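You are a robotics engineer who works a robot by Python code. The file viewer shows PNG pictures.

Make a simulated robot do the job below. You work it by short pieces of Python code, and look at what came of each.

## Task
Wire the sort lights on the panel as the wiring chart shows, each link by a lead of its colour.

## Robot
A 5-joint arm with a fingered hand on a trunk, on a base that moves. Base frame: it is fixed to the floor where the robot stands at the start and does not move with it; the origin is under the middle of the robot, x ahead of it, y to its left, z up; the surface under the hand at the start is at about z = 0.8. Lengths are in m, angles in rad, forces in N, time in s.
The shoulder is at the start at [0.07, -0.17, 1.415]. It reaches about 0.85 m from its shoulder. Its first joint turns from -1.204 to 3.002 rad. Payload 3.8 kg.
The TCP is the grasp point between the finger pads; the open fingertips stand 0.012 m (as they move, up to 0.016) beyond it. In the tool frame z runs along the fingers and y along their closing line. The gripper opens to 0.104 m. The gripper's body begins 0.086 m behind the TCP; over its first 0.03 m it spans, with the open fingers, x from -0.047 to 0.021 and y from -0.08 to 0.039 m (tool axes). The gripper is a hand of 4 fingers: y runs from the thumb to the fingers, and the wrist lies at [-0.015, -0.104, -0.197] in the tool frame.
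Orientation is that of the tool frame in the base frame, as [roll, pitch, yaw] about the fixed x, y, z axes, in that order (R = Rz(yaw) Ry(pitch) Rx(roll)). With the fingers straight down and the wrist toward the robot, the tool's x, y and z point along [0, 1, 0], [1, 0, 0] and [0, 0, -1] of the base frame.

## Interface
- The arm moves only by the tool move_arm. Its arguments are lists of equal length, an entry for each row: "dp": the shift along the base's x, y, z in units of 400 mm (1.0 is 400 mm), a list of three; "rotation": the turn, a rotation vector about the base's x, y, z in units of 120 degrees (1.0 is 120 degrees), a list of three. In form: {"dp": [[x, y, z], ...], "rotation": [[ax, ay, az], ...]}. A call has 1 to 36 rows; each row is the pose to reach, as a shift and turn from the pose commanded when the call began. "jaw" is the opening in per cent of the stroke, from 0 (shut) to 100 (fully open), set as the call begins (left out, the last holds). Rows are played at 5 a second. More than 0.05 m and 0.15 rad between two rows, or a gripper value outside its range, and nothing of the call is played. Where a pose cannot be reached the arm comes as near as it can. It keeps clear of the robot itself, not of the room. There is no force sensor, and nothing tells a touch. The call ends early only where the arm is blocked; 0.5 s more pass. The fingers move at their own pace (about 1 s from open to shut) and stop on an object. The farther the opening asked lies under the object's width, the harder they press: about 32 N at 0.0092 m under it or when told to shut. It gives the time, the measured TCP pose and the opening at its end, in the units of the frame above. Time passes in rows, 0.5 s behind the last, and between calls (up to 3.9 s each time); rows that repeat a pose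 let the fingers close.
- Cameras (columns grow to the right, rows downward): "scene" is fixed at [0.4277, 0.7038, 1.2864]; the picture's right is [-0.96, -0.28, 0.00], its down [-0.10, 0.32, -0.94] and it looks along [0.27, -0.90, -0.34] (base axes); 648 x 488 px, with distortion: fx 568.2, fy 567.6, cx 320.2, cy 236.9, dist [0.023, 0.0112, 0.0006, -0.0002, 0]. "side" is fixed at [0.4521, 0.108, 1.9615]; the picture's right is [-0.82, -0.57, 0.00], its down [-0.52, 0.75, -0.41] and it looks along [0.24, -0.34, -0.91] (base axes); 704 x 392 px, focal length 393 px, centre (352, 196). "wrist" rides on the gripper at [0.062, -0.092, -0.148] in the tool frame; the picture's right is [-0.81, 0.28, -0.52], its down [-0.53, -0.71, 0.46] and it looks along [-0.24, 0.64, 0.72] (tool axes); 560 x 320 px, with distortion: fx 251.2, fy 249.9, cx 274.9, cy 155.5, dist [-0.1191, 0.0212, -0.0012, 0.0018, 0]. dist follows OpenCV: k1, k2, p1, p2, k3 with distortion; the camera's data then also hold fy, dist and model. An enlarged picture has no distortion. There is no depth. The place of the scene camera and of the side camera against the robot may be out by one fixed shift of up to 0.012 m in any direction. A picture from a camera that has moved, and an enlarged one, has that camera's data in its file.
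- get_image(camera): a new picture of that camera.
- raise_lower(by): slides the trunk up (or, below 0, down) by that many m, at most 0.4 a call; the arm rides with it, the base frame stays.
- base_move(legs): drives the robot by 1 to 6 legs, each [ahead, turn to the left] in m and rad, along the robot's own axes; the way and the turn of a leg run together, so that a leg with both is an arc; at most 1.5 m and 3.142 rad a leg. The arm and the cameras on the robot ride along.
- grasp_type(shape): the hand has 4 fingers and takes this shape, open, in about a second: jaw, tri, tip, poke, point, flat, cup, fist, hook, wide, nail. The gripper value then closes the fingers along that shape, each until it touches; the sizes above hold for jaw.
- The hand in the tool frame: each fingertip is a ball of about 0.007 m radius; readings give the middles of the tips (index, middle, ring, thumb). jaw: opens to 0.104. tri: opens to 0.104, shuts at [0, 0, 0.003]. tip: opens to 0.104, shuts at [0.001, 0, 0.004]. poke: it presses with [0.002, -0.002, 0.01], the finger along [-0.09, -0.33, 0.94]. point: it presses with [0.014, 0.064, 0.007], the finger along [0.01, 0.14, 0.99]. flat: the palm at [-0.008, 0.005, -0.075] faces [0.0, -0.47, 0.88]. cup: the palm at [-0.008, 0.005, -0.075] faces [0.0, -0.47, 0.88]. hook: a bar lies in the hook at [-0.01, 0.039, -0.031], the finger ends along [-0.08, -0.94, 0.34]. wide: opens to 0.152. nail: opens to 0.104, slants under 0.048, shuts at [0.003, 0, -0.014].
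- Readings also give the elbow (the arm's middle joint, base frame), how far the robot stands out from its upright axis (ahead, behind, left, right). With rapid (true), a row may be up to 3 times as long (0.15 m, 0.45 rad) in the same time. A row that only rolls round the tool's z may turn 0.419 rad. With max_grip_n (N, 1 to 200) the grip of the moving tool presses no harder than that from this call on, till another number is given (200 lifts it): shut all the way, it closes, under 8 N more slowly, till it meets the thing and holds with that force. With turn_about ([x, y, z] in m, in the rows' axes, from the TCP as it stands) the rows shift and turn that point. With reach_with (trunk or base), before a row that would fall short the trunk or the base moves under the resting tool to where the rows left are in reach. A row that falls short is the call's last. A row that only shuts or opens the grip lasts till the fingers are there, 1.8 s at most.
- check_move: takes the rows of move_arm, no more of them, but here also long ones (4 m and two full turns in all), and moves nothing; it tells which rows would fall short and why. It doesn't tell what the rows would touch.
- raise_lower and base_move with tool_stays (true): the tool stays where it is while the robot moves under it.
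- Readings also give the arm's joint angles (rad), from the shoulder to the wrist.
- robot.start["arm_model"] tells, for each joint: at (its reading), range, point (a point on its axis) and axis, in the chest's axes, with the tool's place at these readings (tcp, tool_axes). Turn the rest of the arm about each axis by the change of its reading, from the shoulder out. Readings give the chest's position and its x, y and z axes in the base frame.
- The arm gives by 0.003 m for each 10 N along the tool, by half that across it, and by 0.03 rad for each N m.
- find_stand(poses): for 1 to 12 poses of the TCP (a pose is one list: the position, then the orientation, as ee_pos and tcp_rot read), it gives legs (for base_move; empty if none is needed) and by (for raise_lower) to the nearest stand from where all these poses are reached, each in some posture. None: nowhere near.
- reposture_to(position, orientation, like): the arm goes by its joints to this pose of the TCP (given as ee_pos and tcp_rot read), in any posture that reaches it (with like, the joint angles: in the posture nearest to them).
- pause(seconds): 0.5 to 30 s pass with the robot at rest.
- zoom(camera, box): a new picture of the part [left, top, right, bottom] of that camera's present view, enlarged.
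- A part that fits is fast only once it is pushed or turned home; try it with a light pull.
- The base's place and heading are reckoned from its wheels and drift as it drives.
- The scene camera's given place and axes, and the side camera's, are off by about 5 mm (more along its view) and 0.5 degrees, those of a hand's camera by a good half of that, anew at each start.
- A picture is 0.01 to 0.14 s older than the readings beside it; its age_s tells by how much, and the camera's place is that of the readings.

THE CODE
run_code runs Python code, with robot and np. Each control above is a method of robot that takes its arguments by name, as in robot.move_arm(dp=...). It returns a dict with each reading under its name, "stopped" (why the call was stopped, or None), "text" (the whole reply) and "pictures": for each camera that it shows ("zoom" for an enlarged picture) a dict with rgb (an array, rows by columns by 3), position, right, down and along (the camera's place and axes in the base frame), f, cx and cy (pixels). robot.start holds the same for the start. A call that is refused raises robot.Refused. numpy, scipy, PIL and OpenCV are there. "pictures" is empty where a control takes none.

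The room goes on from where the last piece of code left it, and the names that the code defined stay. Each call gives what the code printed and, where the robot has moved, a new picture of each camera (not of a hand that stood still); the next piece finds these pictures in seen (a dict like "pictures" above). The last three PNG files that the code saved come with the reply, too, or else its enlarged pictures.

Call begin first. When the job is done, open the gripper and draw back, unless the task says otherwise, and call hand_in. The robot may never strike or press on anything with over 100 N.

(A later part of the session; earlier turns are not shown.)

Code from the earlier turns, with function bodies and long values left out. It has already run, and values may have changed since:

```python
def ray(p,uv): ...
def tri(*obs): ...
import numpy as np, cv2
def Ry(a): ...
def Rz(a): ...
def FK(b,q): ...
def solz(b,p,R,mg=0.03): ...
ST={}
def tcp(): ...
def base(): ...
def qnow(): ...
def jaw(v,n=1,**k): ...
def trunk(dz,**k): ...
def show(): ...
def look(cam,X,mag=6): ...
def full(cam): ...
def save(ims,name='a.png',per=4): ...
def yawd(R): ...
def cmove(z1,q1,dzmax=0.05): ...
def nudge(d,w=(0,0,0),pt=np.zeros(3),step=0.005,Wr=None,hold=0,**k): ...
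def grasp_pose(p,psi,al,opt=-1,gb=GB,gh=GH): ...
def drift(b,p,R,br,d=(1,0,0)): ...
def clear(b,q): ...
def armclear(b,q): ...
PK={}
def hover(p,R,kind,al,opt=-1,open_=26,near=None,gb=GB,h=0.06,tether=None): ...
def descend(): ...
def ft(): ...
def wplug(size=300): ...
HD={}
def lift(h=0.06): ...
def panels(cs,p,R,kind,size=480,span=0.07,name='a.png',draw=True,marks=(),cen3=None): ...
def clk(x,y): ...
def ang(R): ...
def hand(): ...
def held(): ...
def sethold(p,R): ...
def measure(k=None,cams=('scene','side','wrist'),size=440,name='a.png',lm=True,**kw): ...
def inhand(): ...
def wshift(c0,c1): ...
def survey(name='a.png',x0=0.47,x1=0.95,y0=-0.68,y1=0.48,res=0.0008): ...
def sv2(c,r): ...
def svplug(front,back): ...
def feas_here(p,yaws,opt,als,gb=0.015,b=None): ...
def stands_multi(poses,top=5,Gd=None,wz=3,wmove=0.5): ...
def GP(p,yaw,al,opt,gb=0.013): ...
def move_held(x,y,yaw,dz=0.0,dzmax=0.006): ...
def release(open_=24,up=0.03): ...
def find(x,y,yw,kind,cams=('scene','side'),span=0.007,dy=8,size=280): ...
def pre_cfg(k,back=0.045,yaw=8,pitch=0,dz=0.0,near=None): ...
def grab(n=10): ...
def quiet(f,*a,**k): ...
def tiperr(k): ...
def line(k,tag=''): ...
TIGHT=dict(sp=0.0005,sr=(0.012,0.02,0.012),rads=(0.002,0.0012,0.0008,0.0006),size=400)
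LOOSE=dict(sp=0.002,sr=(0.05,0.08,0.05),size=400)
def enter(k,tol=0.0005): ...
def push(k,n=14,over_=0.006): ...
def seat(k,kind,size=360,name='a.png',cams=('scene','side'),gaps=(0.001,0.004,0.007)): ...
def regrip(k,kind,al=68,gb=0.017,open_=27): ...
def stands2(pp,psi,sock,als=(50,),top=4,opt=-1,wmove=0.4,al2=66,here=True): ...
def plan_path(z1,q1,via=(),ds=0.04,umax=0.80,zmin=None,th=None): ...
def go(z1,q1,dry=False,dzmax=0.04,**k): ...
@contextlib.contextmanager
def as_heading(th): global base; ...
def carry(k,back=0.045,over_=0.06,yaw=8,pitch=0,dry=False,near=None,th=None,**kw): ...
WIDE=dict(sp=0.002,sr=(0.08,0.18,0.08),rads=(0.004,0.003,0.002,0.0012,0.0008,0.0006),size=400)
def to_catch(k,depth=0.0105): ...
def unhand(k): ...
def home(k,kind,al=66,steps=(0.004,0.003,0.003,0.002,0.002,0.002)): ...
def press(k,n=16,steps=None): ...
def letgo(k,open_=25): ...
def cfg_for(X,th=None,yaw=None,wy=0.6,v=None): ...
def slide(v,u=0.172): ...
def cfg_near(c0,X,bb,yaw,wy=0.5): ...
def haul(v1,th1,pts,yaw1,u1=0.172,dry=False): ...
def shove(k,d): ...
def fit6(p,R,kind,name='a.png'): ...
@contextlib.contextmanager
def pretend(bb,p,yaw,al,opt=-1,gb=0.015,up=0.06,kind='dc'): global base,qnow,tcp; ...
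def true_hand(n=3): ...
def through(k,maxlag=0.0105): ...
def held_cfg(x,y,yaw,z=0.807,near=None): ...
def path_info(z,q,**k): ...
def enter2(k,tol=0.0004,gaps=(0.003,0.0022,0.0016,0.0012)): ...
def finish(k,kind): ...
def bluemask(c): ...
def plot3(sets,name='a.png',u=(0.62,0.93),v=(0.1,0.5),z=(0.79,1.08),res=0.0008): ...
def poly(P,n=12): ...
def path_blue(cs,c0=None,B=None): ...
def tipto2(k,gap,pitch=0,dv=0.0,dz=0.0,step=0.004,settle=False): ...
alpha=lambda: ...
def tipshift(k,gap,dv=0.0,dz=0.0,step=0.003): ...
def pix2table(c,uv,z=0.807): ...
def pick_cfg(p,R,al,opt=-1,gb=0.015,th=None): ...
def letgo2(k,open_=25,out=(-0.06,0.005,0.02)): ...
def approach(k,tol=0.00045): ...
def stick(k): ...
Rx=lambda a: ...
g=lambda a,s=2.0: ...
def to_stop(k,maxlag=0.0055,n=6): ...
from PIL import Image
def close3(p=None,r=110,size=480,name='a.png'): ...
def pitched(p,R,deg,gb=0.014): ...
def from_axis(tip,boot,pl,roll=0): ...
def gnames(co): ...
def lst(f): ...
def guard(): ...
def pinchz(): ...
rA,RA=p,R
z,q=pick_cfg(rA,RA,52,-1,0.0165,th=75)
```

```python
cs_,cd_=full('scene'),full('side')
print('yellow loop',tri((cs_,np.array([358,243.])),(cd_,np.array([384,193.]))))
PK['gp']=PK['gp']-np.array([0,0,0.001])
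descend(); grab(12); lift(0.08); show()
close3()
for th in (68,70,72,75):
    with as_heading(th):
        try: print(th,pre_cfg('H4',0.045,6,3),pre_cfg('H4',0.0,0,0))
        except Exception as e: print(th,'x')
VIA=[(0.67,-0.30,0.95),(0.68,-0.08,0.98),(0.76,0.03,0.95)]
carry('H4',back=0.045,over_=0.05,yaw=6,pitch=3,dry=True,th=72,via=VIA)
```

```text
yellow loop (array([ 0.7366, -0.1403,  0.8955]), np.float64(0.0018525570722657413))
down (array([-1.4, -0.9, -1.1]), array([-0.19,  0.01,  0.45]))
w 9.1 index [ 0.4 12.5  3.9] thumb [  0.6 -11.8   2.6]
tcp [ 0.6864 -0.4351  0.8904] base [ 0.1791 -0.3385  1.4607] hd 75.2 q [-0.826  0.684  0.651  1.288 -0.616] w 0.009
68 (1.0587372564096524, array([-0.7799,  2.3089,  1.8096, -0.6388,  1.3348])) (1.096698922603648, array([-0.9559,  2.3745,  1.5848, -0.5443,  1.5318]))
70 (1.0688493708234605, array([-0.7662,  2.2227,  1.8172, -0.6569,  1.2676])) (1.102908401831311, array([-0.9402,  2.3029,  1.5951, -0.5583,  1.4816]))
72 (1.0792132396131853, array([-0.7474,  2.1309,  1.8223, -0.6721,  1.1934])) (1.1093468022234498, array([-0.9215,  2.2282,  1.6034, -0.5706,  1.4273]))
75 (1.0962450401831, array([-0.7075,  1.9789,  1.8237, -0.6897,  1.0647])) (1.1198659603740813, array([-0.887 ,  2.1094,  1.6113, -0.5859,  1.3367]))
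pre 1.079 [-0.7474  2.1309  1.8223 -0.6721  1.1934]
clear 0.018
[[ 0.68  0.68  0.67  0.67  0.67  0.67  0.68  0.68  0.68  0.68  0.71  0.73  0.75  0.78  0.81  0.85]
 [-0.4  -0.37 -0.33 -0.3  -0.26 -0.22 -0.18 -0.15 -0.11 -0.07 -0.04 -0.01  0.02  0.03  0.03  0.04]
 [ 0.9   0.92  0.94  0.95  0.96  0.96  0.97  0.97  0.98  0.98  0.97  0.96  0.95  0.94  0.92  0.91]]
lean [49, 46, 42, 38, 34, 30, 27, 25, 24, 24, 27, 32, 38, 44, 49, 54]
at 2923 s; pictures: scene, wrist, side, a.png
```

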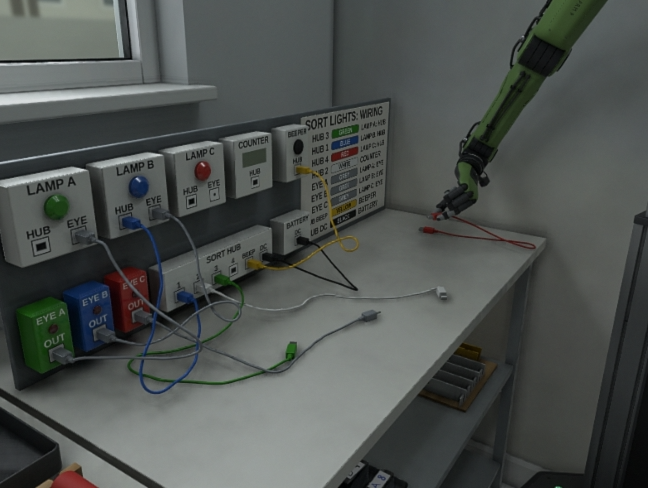

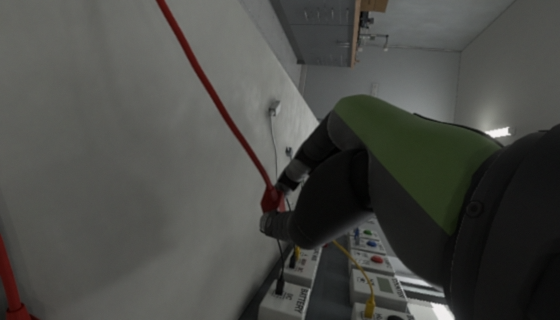

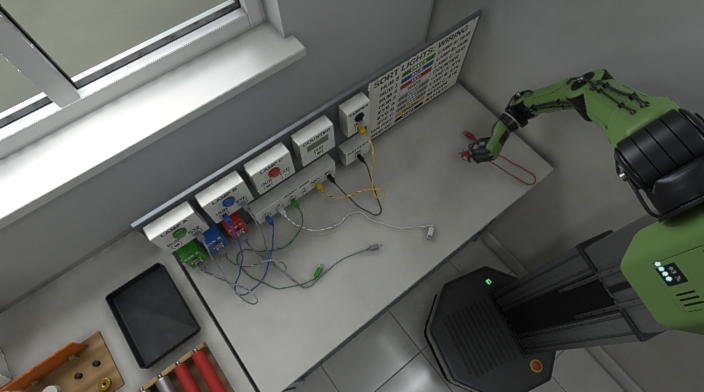

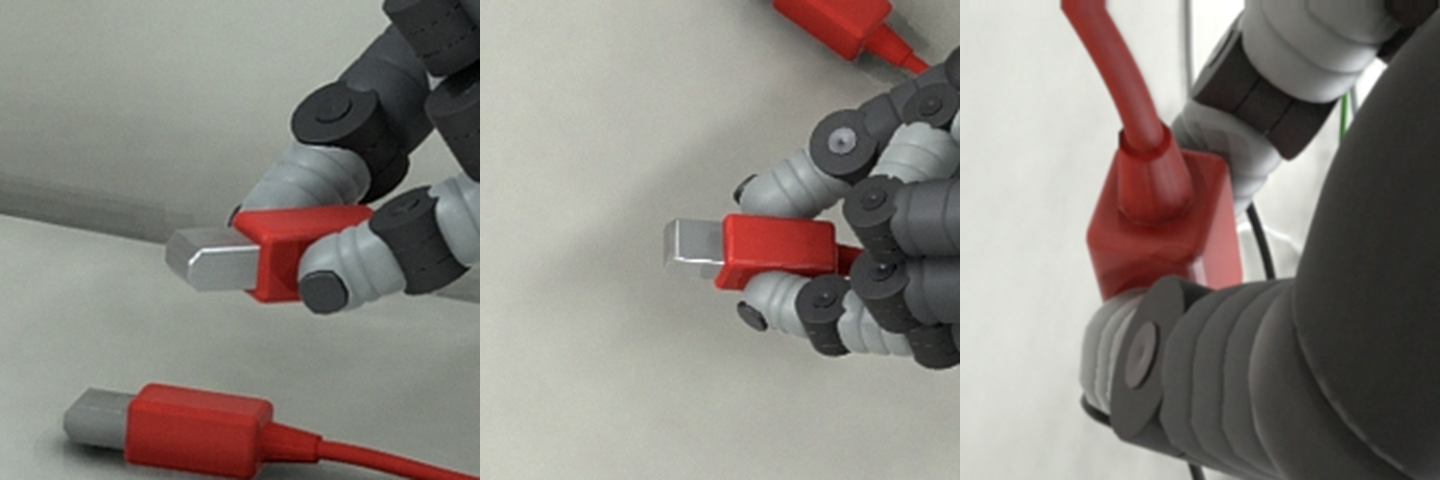

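```python
lst(armclear)
carry('H4',back=0.045,over_=0.05,yaw=6,pitch=3,th=73,via=VIA)
show(); measure('H4',**WIDE); print(alpha())
```

```text
15: FK + NULL b, q call unpack_sequence p, R unpack_sequence S, E =>W np linspace + NULL|self 0 1 5 call None None build_slice None build_tuple binary_subscr =>s 
16: np round + NULL|self envd + NULL p HANDP 2 None binary_slice R T @ + call HANDR 2 None binary_slice - min + NULL|self call envd + NULL S, s E, S - * + call 0.07 - min + NULL|self call envd + NULL E, s None 4 binary_slice W, E - * + call 0.058 - min + NULL|self call envd + NULL W call 0.057 - build_list 3 call return_value
pre 1.085 [-0.7358  2.0824  1.8237 -0.6787  1.1532]
loc (3, 3, 0.04) shift [-0.4  1.6 -0.2] [ 0.   -0.32  0.12]
tcp [0.8422 0.0371 0.8592] base [ 0.1781 -0.3372  1.0875] hd 73.2 q [-0.728  2.065  1.84  -0.695  1.134] w 0.0089
landmarks (3, 3, 0.01) off [-1.3  0.   0.2] [-0.08 -0.25 -0.05]
moved in hand [-3.8 -0.7  0.8] [-7.6  1.5 -0. ] ['20/36(pin 9)', '45/59(pin 36)', '28/61(pin 0)'] wrist off [-1.2  0.9 -0.2]
tip-socket (u,v,z) mm [-37.5   1.6   2. ] face [-50.6   0.2   1.8] yaw 6.1 nose-up 1.1 roll -7.4
54.94670353567013
at 2964 s; pictures: scene, wrist, side, a.png
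```

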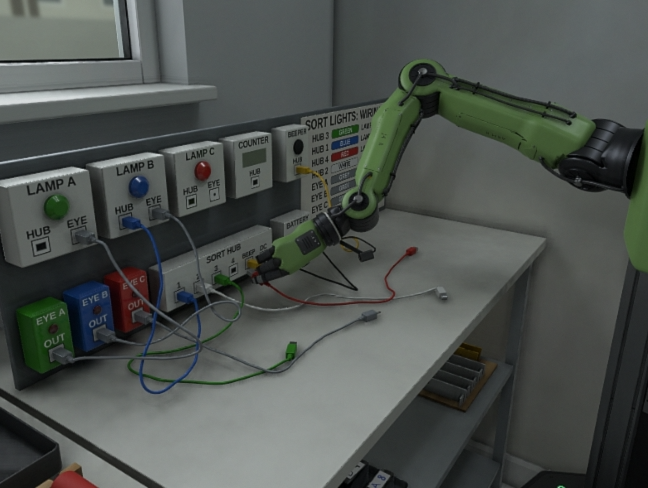

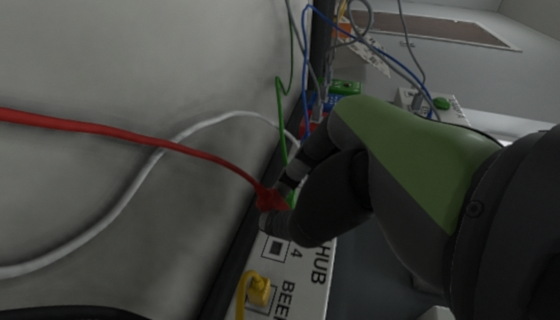

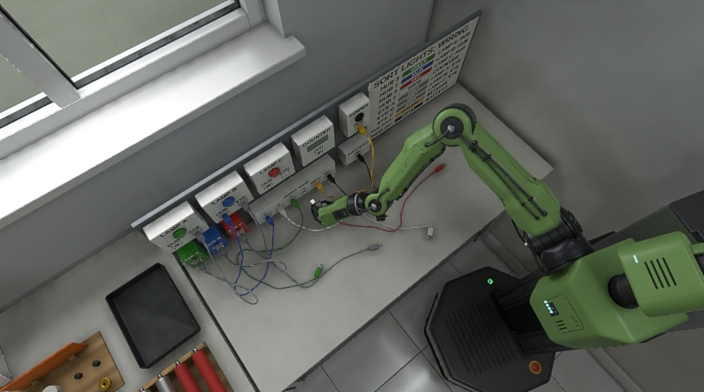

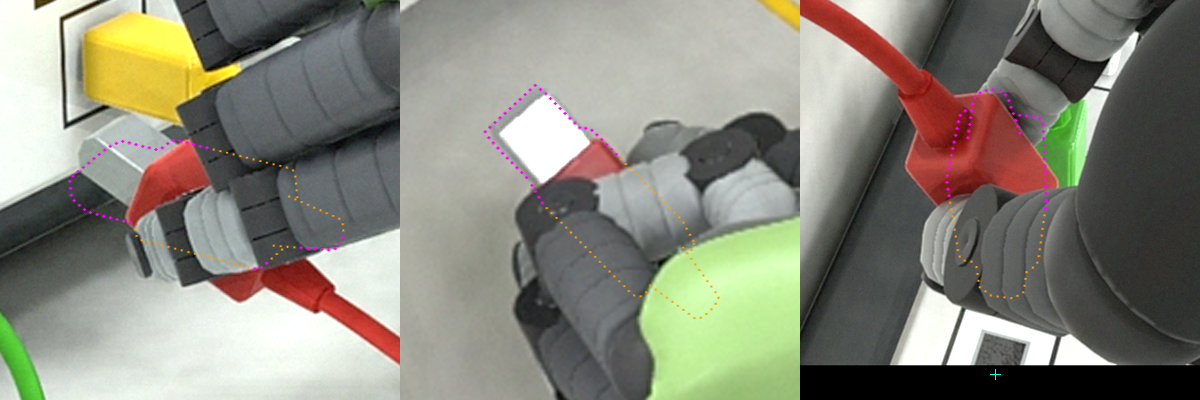

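```python
tip=tri(clk(95,133),clk(520,110)); boot=tri(clk(326,300),clk(914,82)); print(tip,boot,np.linalg.norm(tip[0]-boot[0]))
p,R=from_axis(tip[0],boot[0],0.0132,0); sethold(p,R)
measure('H4',**LOOSE); measure('H4',**TIGHT); print(inhand())
```

```text
(array([0.8661, 0.0412, 0.8672]), np.float64(0.0008899343025560077)) (array([0.8197, 0.0366, 0.8454]), np.float64(0.00034421644835475875)) 0.051432544058962595
moved in hand [-0.6  0.6 -0.4] [-2.1 -0.6  0.7] ['92/107(pin 38)', '46/67(pin 35)', '81/97(pin 1)'] wrist off [ 1.2 -0.8 -0.1]
tip-socket (u,v,z) mm [-40.4   2.5  10. ] face [-52.2   0.9   4.3] yaw 7.4 nose-up 25.3 roll -2.3
landmarks (3, 3, 0.01) off [-1.3  0.   0.2] [-0.08 -0.25 -0.05]
moved in hand [-0.2  0.  -0.1] [ 0.1 -0.   0.2] ['95/111(pin 37)', '33/64(pin 31)', '82/98(pin 1)'] wrist off [-0.3  0.7  0.3]
tip-socket (u,v,z) mm [-40.9   3.1  10.4] face [-52.7   1.5   4.8] yaw 7.6 nose-up 25.4 roll -2.2
P [-9.4  1.  10.3]  yaw 1.1 nose-up 22.2 roll -2.0
at 2964 s; pictures: a.png
```

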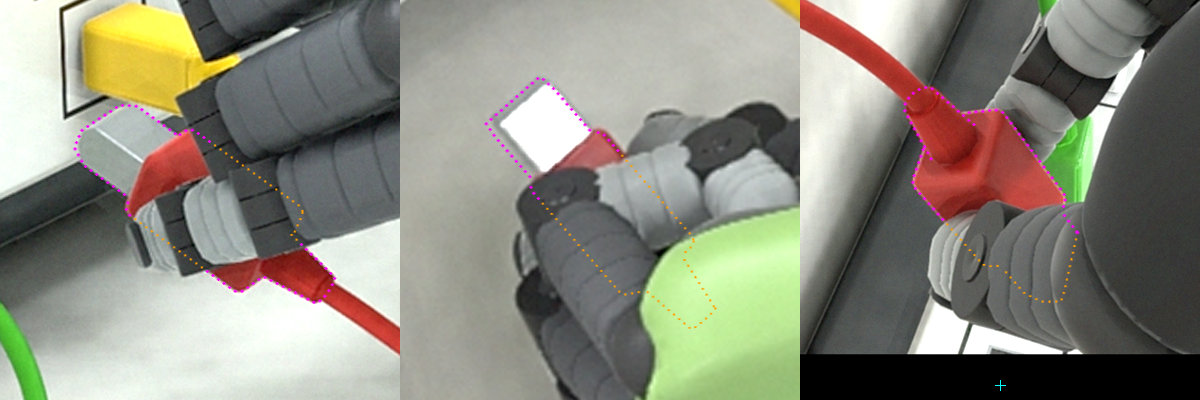

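```python
def level(x,y,yaw,al=52,gbp=0.0125):
    def pz():
        p_,R_=held(); return (p_-gbp*R_[:,0])[2]
    z_,q_=pick_cfg(np.array([x,y,0.807]),Rz(np.radians(yaw)),al,-1,gbp); print('level cfg',z_,q_)
    cmove(z_+0.04,q_,0.02)
    trunk(0.815-pz())
    nudge(np.array([0,0,0.8065-pz()]),step=0.002); print('pinch z',pz())
    p_,R_=held(); ph_=p_-gbp*R_[:,0]
    R_=Rz(np.radians(yawd(R_))); p_=ph_+gbp*R_[:,0]; p_[2]=0.807
    sethold(p_,R_); measure(None,**LOOSE); print(held()[0],ang(held()[1]),alpha())
level(0.84,0.030,7)
```

```text
level cfg 1.3690383766212855 [ 0.1655  0.4936  0.9269 -0.1333 -0.5648]
STOPPED stopped in row 2: the arm was blocked; the commanded pose is now the measured one
STOPPED the arm was blocked; the commanded pose is now the measured one
!! stopped in row 8: the arm was blocked; the commanded pose is now the measured one []
pinch z 0.9166958944411826
landmarks (14, 14, 0.06) off [-0.6  0.3 -0.4] [-0.14 -0.21 -0.19]
moved in hand [-0.3  0.9  1.4] [ 0.3 -0.8 -0.1] ['32/47(pin 19)', '5/21(pin 0)', '18/29(pin 3)'] wrist off [ 0.  -0.   0.1]
[ 0.9509 -0.0216  0.8076] yaw 0.4 nose-up 0.8 roll 0.3 65.46550467542244
at 2978 s; pictures: scene, wrist, side, a.png
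```

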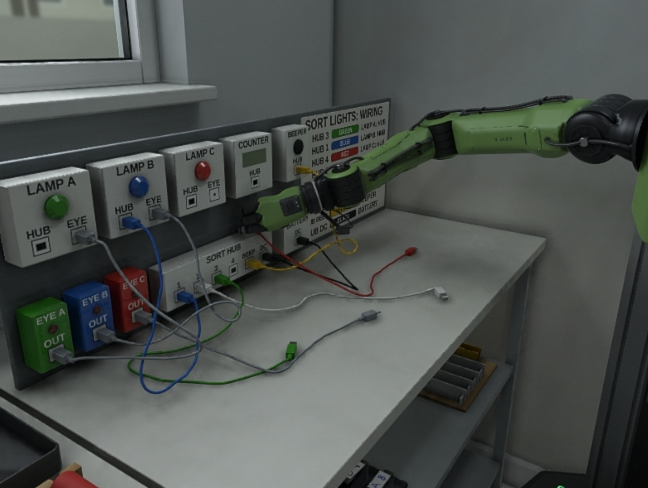

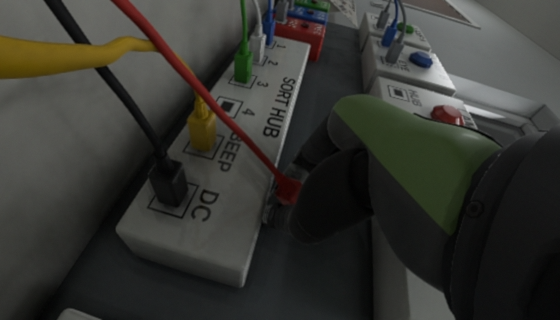

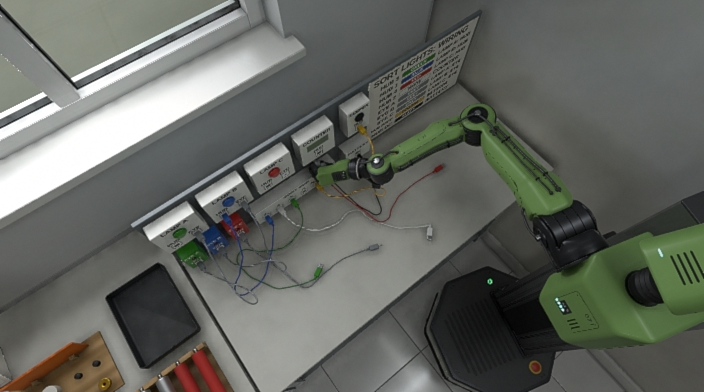

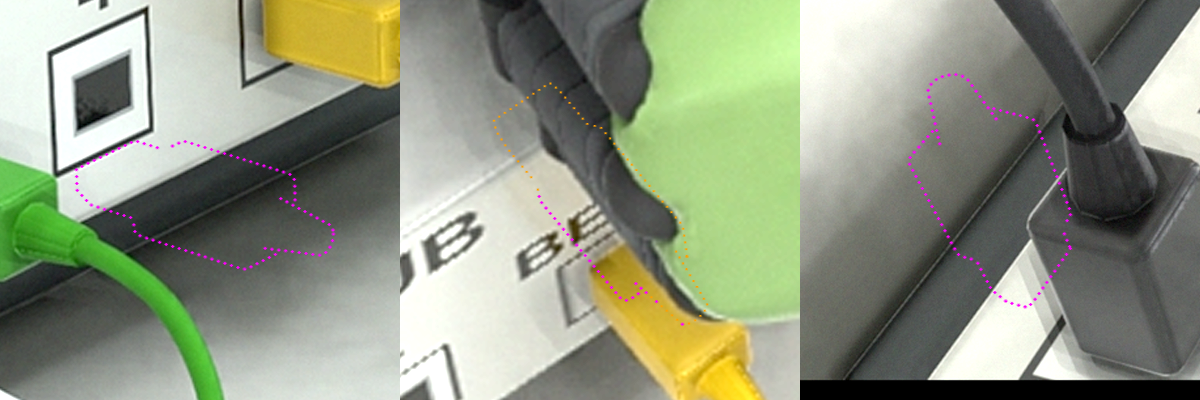

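```python
show(); print(ft()); print(ST['text'][:900])
pt_,Rt_=tcp()
c=look('scene',pt_,5); Image.fromarray(g(c['rgb'])).save('a.png')
c2=look('side',pt_,5); Image.fromarray(g(c2['rgb'])).save('b.png')
Image.fromarray(g(full('wrist')['rgb'],2.5)).resize((1120,640),Image.LANCZOS).save('c.png')
```

```text
tcp [ 0.9363 -0.0238  0.9191] base [ 0.1743 -0.3385  1.1348] hd 73.3 q [-0.265  1.428  1.655 -0.6    0.332] w 0.0038
w 3.8 index [1.8 1.9 1.6] thumb [ 0.6 -8.5  2. ]
time_s: 2977.9
ee_pos: [0.8836, -0.3294, 0.9191]
tcp_rot: [2.986, 1.137, 2.702]
grip_width: 0.0038
shape: tip
fingertips: [[0.0018, 0.0019, 0.0016], [-0.0083, -0.0023, -0.0584], [-0.0246, -0.0038, -0.066], [0.0006, -0.0085, 0.002]]
joint angles: [-0.265, 1.428, 0.0, 1.655, 0.0, -0.6, 0.332]
elbow: [0.5251, -0.6046, 1.0777]
joints allow a turn about the tool's z of: [0.0, -0.175]
trunk travel left (down, up): [-0.588, 0.352]
robot x, y, heading: [0.064, -0.3746, 0.947]
stands out: [0.542, 0.272, 0.309, 0.654]
chest position: [0.0605, -0.3765, 1.1348]
chest axes: [[0.5853, 0.8108, 0.0028], [-0.8108, 0.5853, -0.0035], [-0.0045, -0.0002, 1.0]]
stopped in row 8: the arm was blocked; the commanded pose is now the measured one
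at 2978 s; pictures: a.png, b.png, c.png
```

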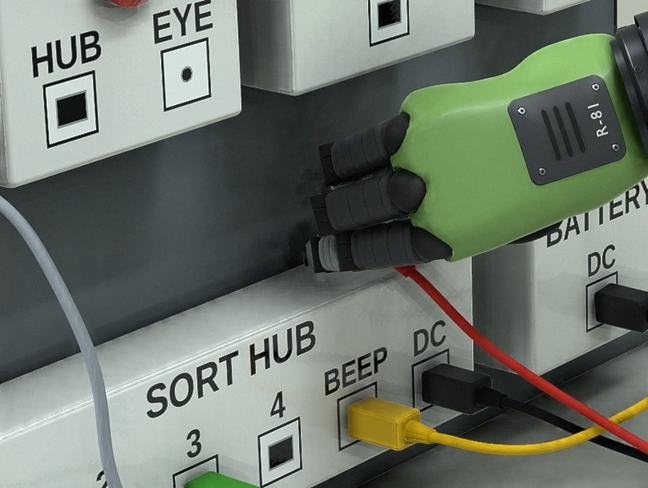

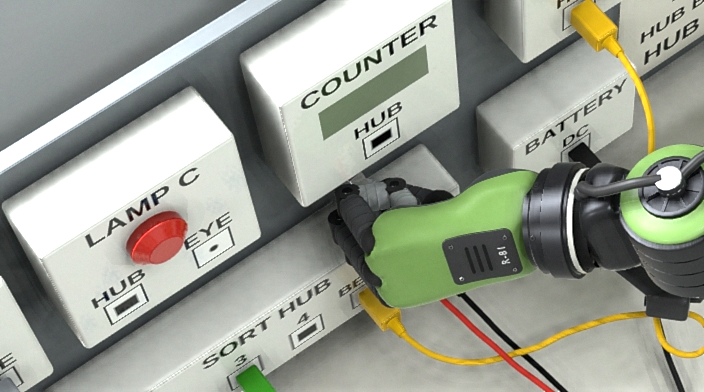

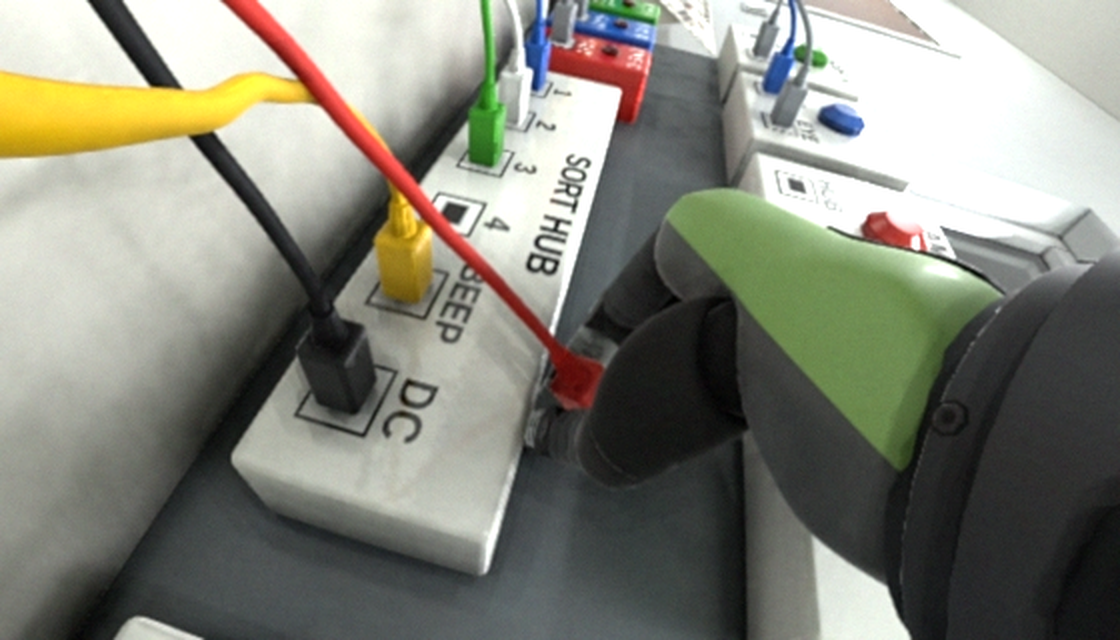

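```python
nudge(np.array([-0.012,0.002,0.004]),step=0.003); show(); print(ft())
nudge(np.array([-0.015,0.003,0.002]),step=0.003); show(); print(ft())
pt_,Rt_=tcp()
close3(pt_,130)
```

```text
tcp [ 0.9345 -0.0241  0.9183] base [ 0.1765 -0.3388  1.1383] hd 73.3 q [-0.288  1.447  1.681 -0.627  0.36 ] w 0.0031
w 3.1 index [2.4 3.4 2. ] thumb [ 0.2 -6.4  1.1]
tcp [ 0.917  -0.0208  0.918 ] base [ 0.1775 -0.3374  1.1371] hd 73.3 q [-0.321  1.487  1.744 -0.693  0.41 ] w 0.0026
w 2.6 index [1.4 3.5 2.3] thumb [ 0.2 -6.4  1.1]
at 2981 s; pictures: scene, wrist, side, a.png
```

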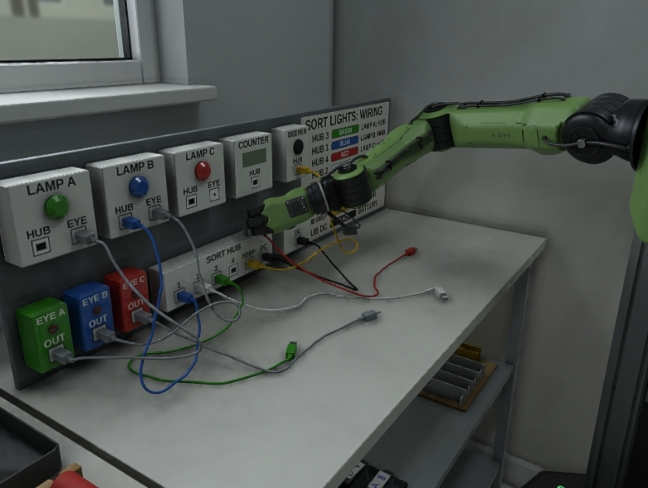

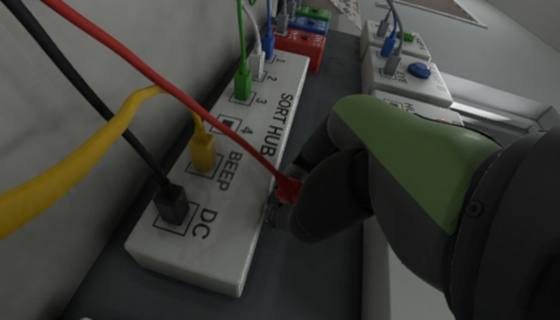

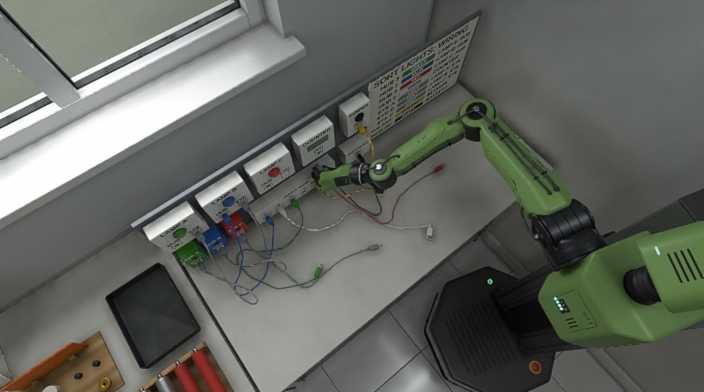

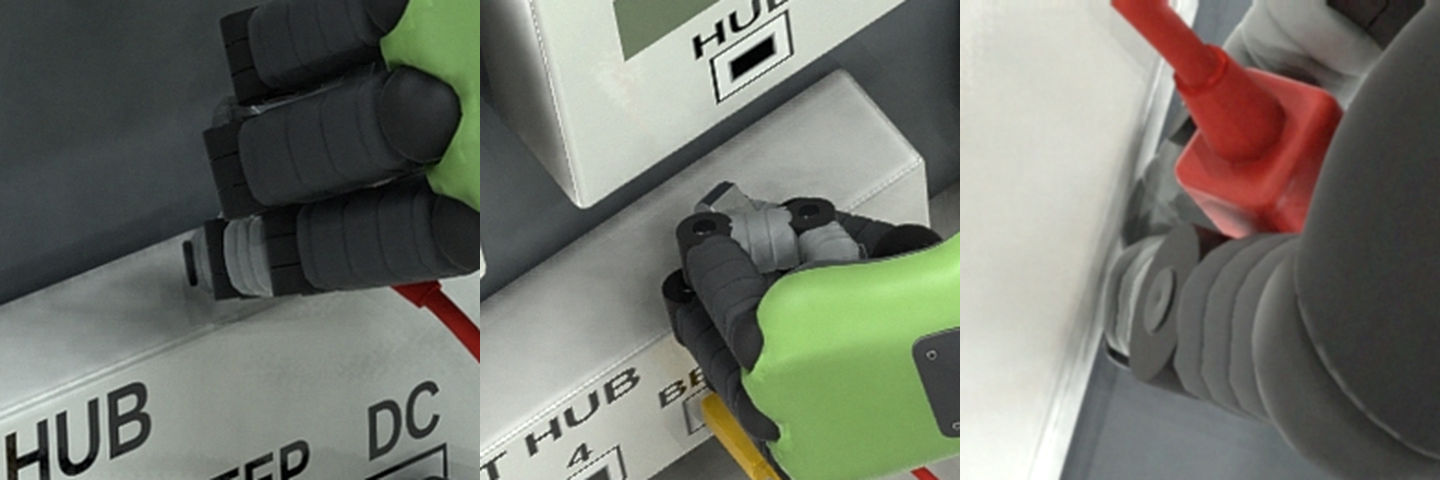

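```python
nudge(np.array([-0.005,0.0,0.008]),step=0.003); show()
nudge(np.array([-0.03,0.02,0.0]),step=0.005); show()
nudge(np.array([-0.04,0.03,0.0]),step=0.005); show(); print(ft(),alpha())
pt_,Rt_=tcp()
close3(pt_,130)
```

```text
tcp [ 0.9138 -0.0205  0.9238] base [ 0.1795 -0.3374  1.1369] hd 73.3 q [-0.361  1.546  1.777 -0.737  0.478] w 0.0022
tcp [ 0.8819 -0.0008  0.9246] base [ 0.1795 -0.3373  1.1369] hd 73.3 q [-0.124  1.255  1.859 -0.859  0.113] w 0.0022
tcp [0.8428 0.0292 0.9247] base [ 0.1795 -0.3372  1.1369] hd 73.3 q [ 0.058  1.007  1.925 -1.002 -0.183] w 0.0022
w 2.2 index [2.4 3.4 2.9] thumb [-0.7 -7.7  2.4] 66.45700445272793
at 2987 s; pictures: scene, wrist, side, a.png
```

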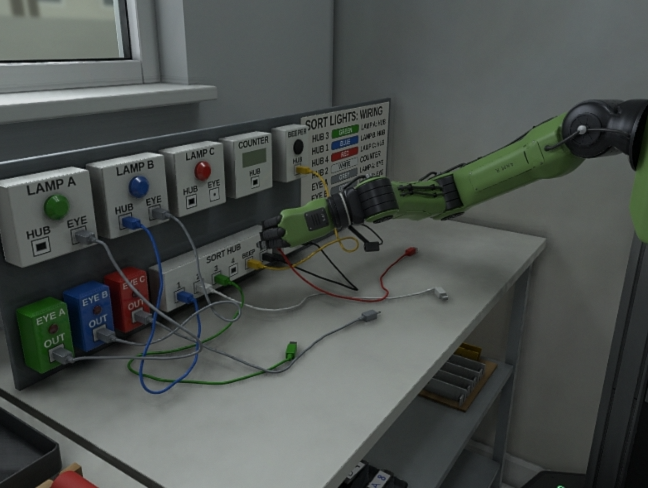

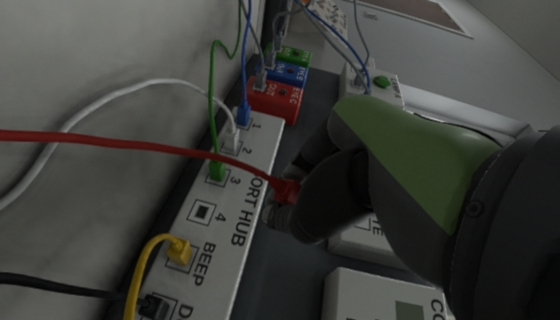

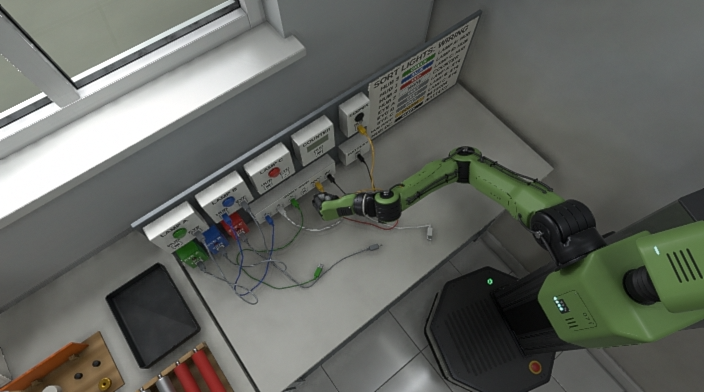

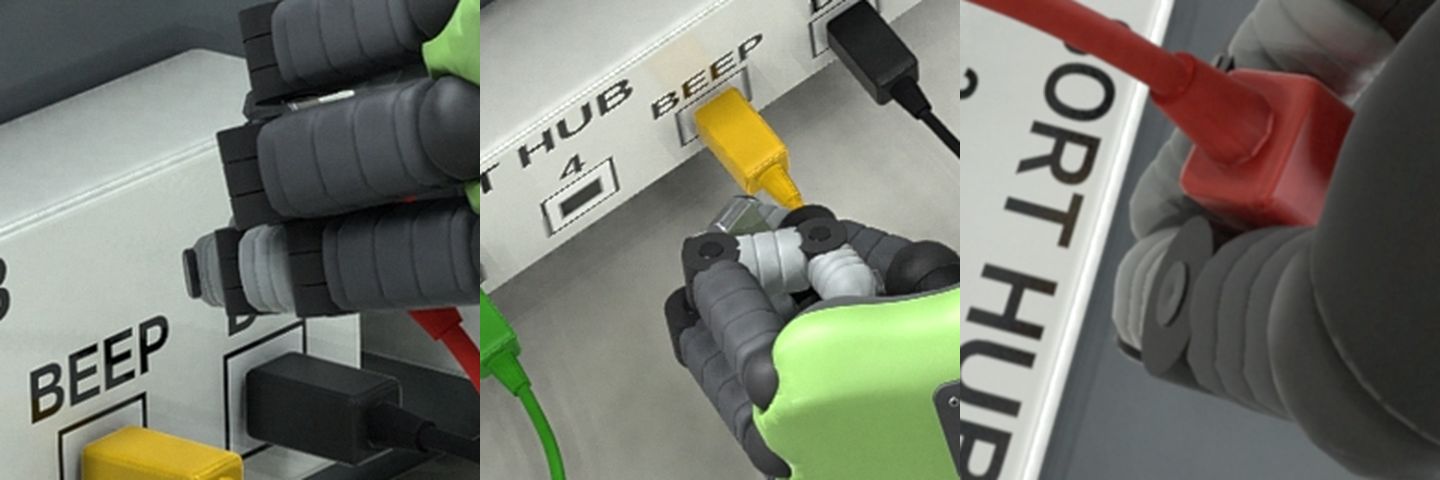

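```python
pt_,Rt_=tcp()
pg=pt_+np.array([-0.005,0,0.012]); Rg=Ry(-np.radians(45))
cs3=[look('scene',pt_,6),look('side',pt_,6),look('wrist',pt_-0.015*Rt_[:,2],4)]
_=panels(cs3,pg,Rg,'usb',size=480,span=0.08,draw=False)
print(Image.open('a.png').size)
```

```text
(1440, 480)
at 2987 s; pictures: a.png
```

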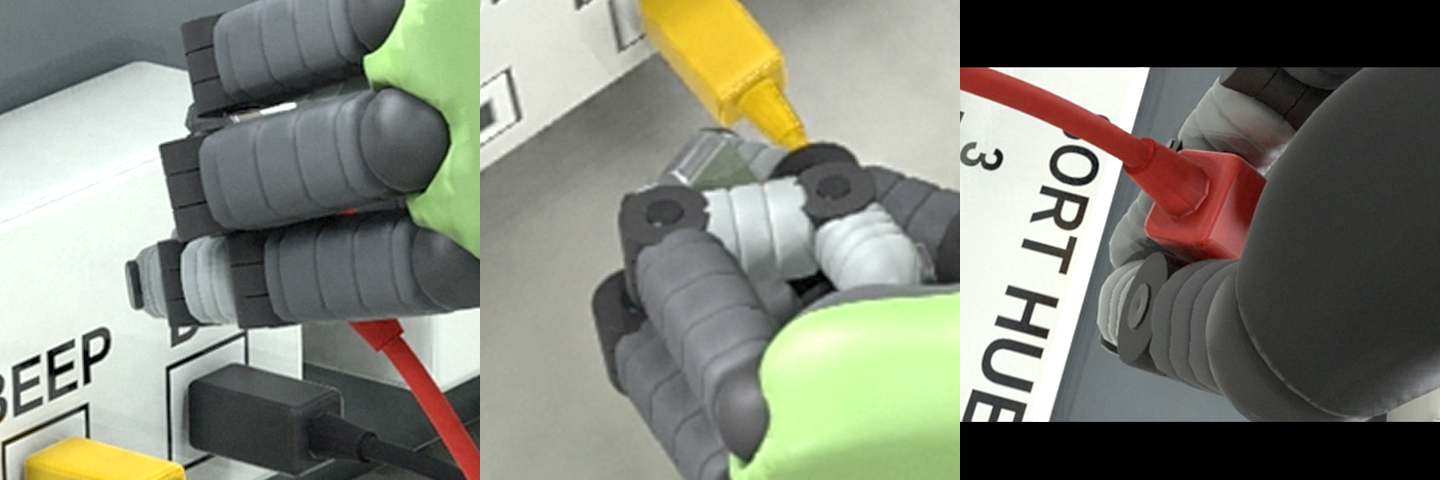

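```python
boot=tri(clk(388,340),clk(1137,157)); print(boot)
# pin tip: on the side camera's ray, 50.8 mm from the boot end
cc,uv=clk(700,152); ry=ray(cc,uv); print(ry)
o_=cc['position']; d_=ry if np.shape(ry)==(3,) else ry[1]
tt=np.linspace(0.9,1.4,5001); X=o_+tt[:,None]*d_; e_=np.linalg.norm(X-boot[0],axis=1)
i_=np.where(e_<0.0508)[0]; tip=X[i_[0]]; print(tip,X[i_[-1]])
p,R=from_axis(tip,boot[0],0.0132,0); sethold(p,R); print(ang(R))
measure(None,**WIDE); measure(None,**LOOSE); print(held()[0],ang(held()[1]),tcp()[0]); print(inhand(),HD['P'])
```

```text
(array([0.8045, 0.0233, 0.9162]), np.float64(0.0004314035509683067))
(array([0.4055, 0.2376, 1.9635]), array([ 0.385 , -0.1881, -0.9036]))
[0.8343 0.0281 0.9571] [0.8546 0.0182 0.9095]
yaw 9.1 nose-up 53.5 roll 0.0
landmarks (15, 15, 0.08) off [-1.9 -0.4  0.3] [-0.07 -0.1  -0.2 ]
moved in hand [ 2.2 -0.9 -2.2] [ 3.1  3.  -1.6] ['22/25(pin 0)', '8/16(pin 7)', '50/69(pin 0)'] wrist off [-0.1  0.2  0.1]
landmarks (15, 15, 0.08) off [-1.9 -0.4  0.3] [-0.07 -0.1  -0.2 ]
moved in hand [ 0.   0.1 -0. ] [0.3 0.  0.6] ['22/27(pin 1)', '9/16(pin 8)', '53/72(pin 0)'] wrist off [-0.1  0.1 -0. ]
[0.8274 0.0256 0.9448] yaw 3.3 nose-up 50.7 roll 6.1 [0.8428 0.0292 0.9247]
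P [-13.   -1.9 -20.3]  yaw 5.9 nose-up 36.0 roll 2.1 [-0.013  -0.0019 -0.0203]
at 2987 s; pictures: a.png
```

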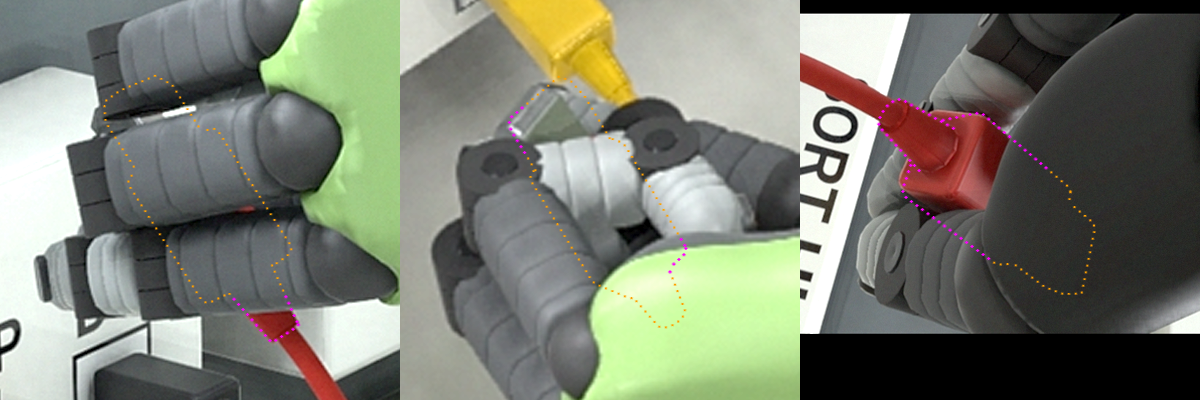

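```python
gp_,gR_=grasp_pose(np.array([0.845,0.03,0.807]),np.radians(6),52,-1,0.013,0.001) if False else GP(np.array([0.845,0.03,0.807]),6,52,-1,0.013)[:2]
print(gp_)
for s_ in solz(base()[:3],gp_,gR_): print(round(s_[0],3),s_[1],s_[2],drift(np.r_[base()[:3],s_[0]],gp_,gR_,s_[2]) if False else '')
lst(GP); lst(pick_cfg)
```

```text
[0.8298 0.0284 0.8117]
1.331 [ 0.1025  0.5477  1.1294 -0.2909 -0.4942] 0 
1.059 [-0.74    2.0367  1.8713 -0.7008  1.1506] 1 

19: grasp_pose + NULL np array + NULL|self p 0 binary_subscr p 1 binary_subscr 0.807 build_list call np radians + NULL|self yaw call np radians + NULL|self al call opt, gb GH call return_value

2: base + NULL call None 3 binary_slice copy + NULL|self call =>b 
3: th to L1 np radians + NULL|self th call b 2 store_subscr 
4: grasp_pose + NULL p np radians + NULL|self yawd + NULL R call call np radians + NULL|self al call opt, gb GH call unpack_sequence gp, gR 
5: solz + NULL b, gp gR 0.04 call get_iter x swap build_list swap get_iter to L8 x, x 3 binary_subscr 2 binary_subscr 0.88 bool(>) to L3 to L2 0.93 x 0 binary_subscr swap copy bool(<) to L5 1.462 bool(<) to L4 to L2 to L6 pop_top to L2 clear + NULL np r_ b, x 0 binary_subscr build_tuple binary_subscr x 1 binary_subscr call -0.001 bool(>) to L7 to L2 x list_append to L2 end_for pop_top =>s =>x 
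6: max + NULL s <code object <lambda> at 0x7f7400861790, file "code191", line 6> make_function ('key',) call_kw None 2 binary_slice return_value 
None: swap pop_top 
5: swap =>x reraise
at 2987 s; pictures: none, as the robot has not moved
```

```python
def bcfg(x,y,yaw,al=52,gb=0.015,br=1):
    gp_,gR_=GP(np.array([x,y,0.807]),yaw,al,-1,gb)[:2]
    ss=[s_ for s_ in solz(base()[:3],gp_,gR_) if s_[2]==br]
    ss.sort(key=lambda s_:np.abs(s_[1]-qnow()).sum())
    return ss[0][0],ss[0][1]
def smove(z1,q1,dz=0.02):
    b_,q_=base(),qnow(); pa_=FK(b_,q_)[0]; pb_=FK(np.r_[b_[:3],z1],q1)[0]
    dev=0;cl=1
    for s_ in np.linspace(0,1,15):
        bb=np.r_[b_[:3],b_[3]+(z1-b_[3])*s_]; qq=q_+(q1-q_)*s_
        dev=max(dev,np.linalg.norm(FK(bb,qq)[0]-(pa_+(pb_-pa_)*s_))); cl=min(cl,clear(bb,qq))
    if dev>0.012 or cl<0.001: raise RuntimeError('smove refused dev %.3f clear %.3f'%(dev,cl))
    return cmove(z1,q1,dz)
zL,qL=bcfg(0.845,0.03,6,52,0.013); print(zL,qL)
go(zL+0.07,qL,via=[(0.81,0.04,0.92)],dry=True)
```

```text
1.0591552301767693 [-0.74    2.0367  1.8713 -0.7008  1.1506]
clear 0.053
[[0.83 0.82 0.81 0.81 0.82 0.82 0.83]
 [0.03 0.04 0.04 0.04 0.03 0.03 0.03]
 [0.92 0.92 0.92 0.91 0.9  0.89 0.88]]
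lean [64, 62, 60, 59, 57, 55, 52]
at 2987 s; pictures: none, as the robot has not moved
```

```python
go(zL+0.07,qL,via=[(0.81,0.04,0.92)]); show(); print(alpha(),ft())
measure(None,**LOOSE); print(held()[0],ang(held()[1]),tcp()[0],HD['P'])
```

```text
tcp [0.83   0.0288 0.8809] base [ 0.1792 -0.3385  1.1275] hd 73.3 q [-0.737  2.035  1.868 -0.696  1.148] w 0.0
51.96892649548608 w 0.0 index [2.2 4.2 4. ] thumb [-1.1 -6.9  3.3]
moved in hand [ 0.   0.5 -1.4] [-1.1  0.7  0.9] ['37/47(pin 3)', '9/13(pin 9)', '43/68(pin 0)'] wrist off [ 0.5 -0.4  0. ]
[0.8206 0.0259 0.9025] yaw 13.3 nose-up 35.1 roll 1.2 [0.83   0.0288 0.8809] [-0.0118 -0.0014 -0.0194]
at 2998 s; pictures: scene, wrist, side, a.png
```

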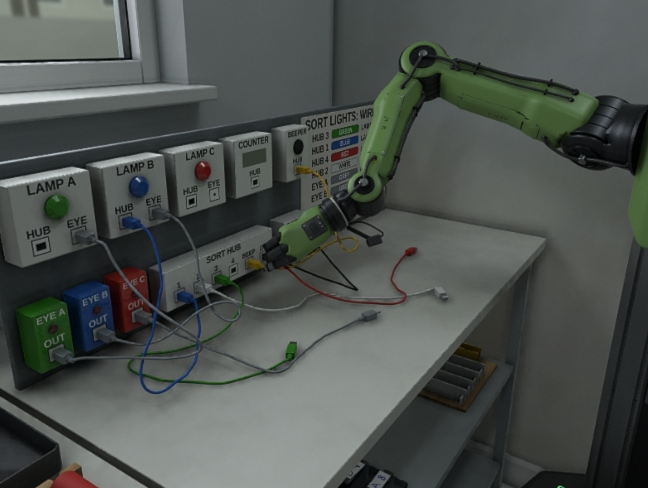

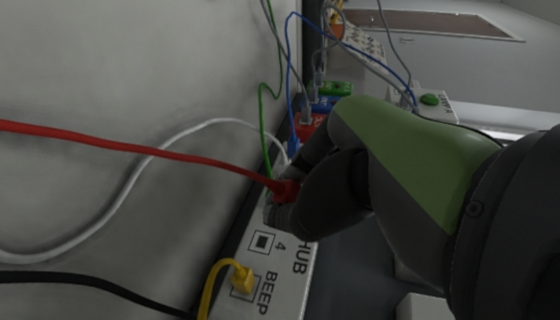

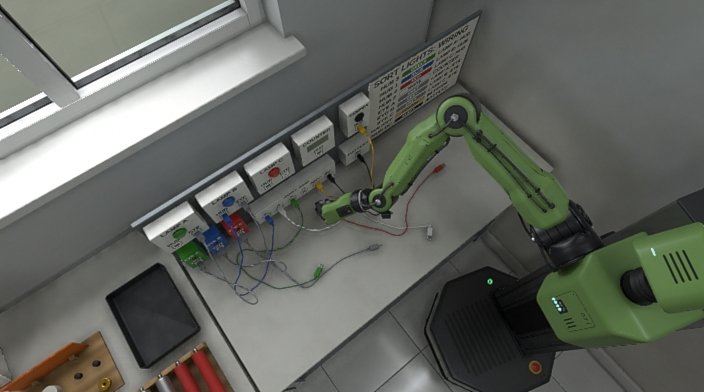

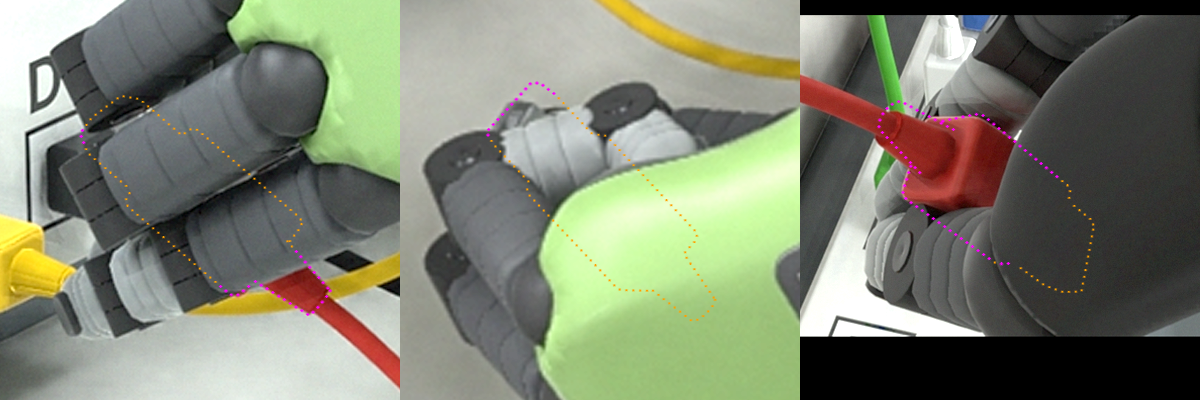

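```python
trunk(0.818-tcp()[0][2]); nudge(np.array([0,0,0.8112-tcp()[0][2]]),step=0.002); show()
ims=[wplug(360)]
for v_ in (5,10,15,19):
    jaw(v_,3); print(ft()); ims.append(wplug(360))
save(ims[1:],'a.png',4)
```

```text
tcp [0.8305 0.0284 0.8116] base [ 0.178  -0.3367  1.0667] hd 73.3 q [-0.782  2.072  1.85  -0.696  1.201] w 0.0
w 4.5 index [2.2 7.2 3.3] thumb [ 0.5 -8.9  2.5]
w 9.9 index [ 2.  11.3  3.3] thumb [  0.2 -11.7   2.7]
w 15.9 index [ 0.3 15.   4.4] thumb [  0.8 -15.9   3.5]
w 19.0 index [ 0.6 16.2  3.5] thumb [  0.5 -18.5   3.1]
at 3005 s; pictures: scene, wrist, side, a.png
```

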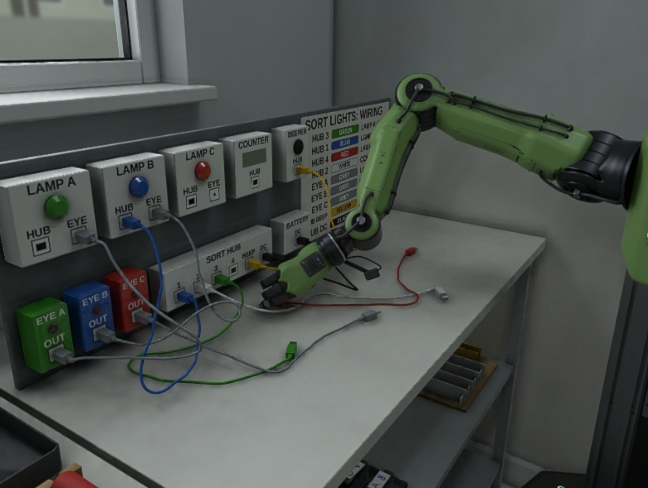

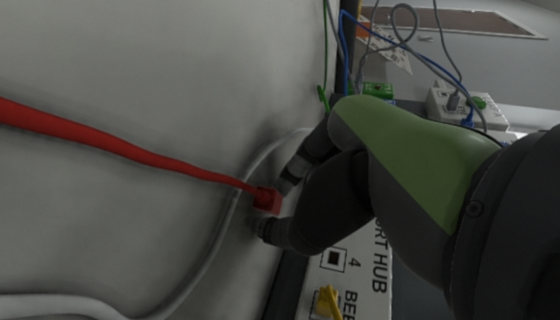

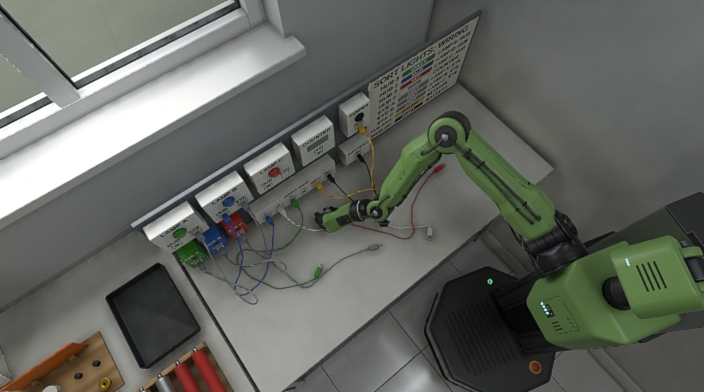

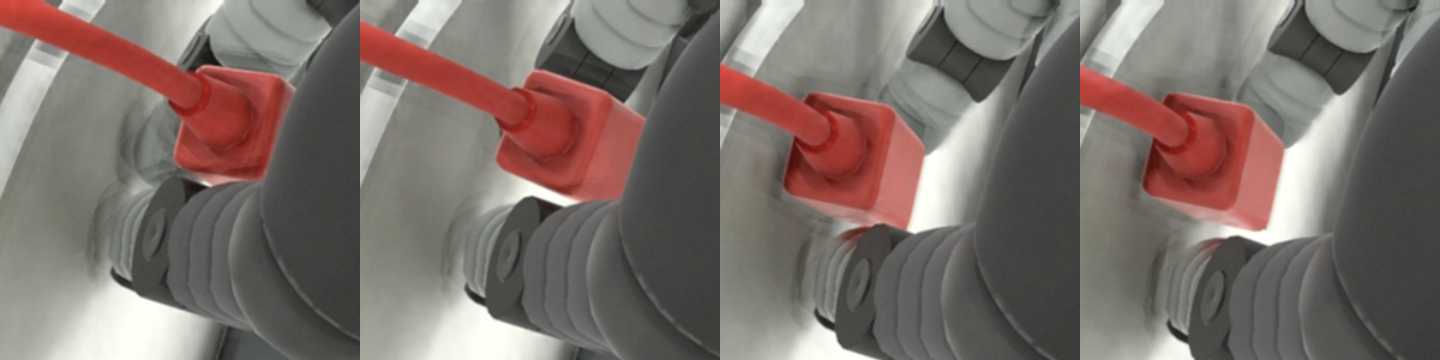

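```python
jaw(32,3); ims=[wplug(360)]
nudge(np.array([0,0.003,0.012]),step=0.003); ims.append(wplug(360))
lift(0.045); show()
c=look('scene',np.array([0.82,0.03,0.81]),6); Image.fromarray(g(c['rgb'])).save('b.png'); save(ims,'a.png',2)
```

```text
tcp [0.8301 0.0308 0.867 ] base [ 0.1789 -0.337   1.1106] hd 73.3 q [-0.737  2.044  1.869 -0.703  1.157] w 0.0324
at 3009 s; pictures: scene, wrist, side, b.png, a.png
```

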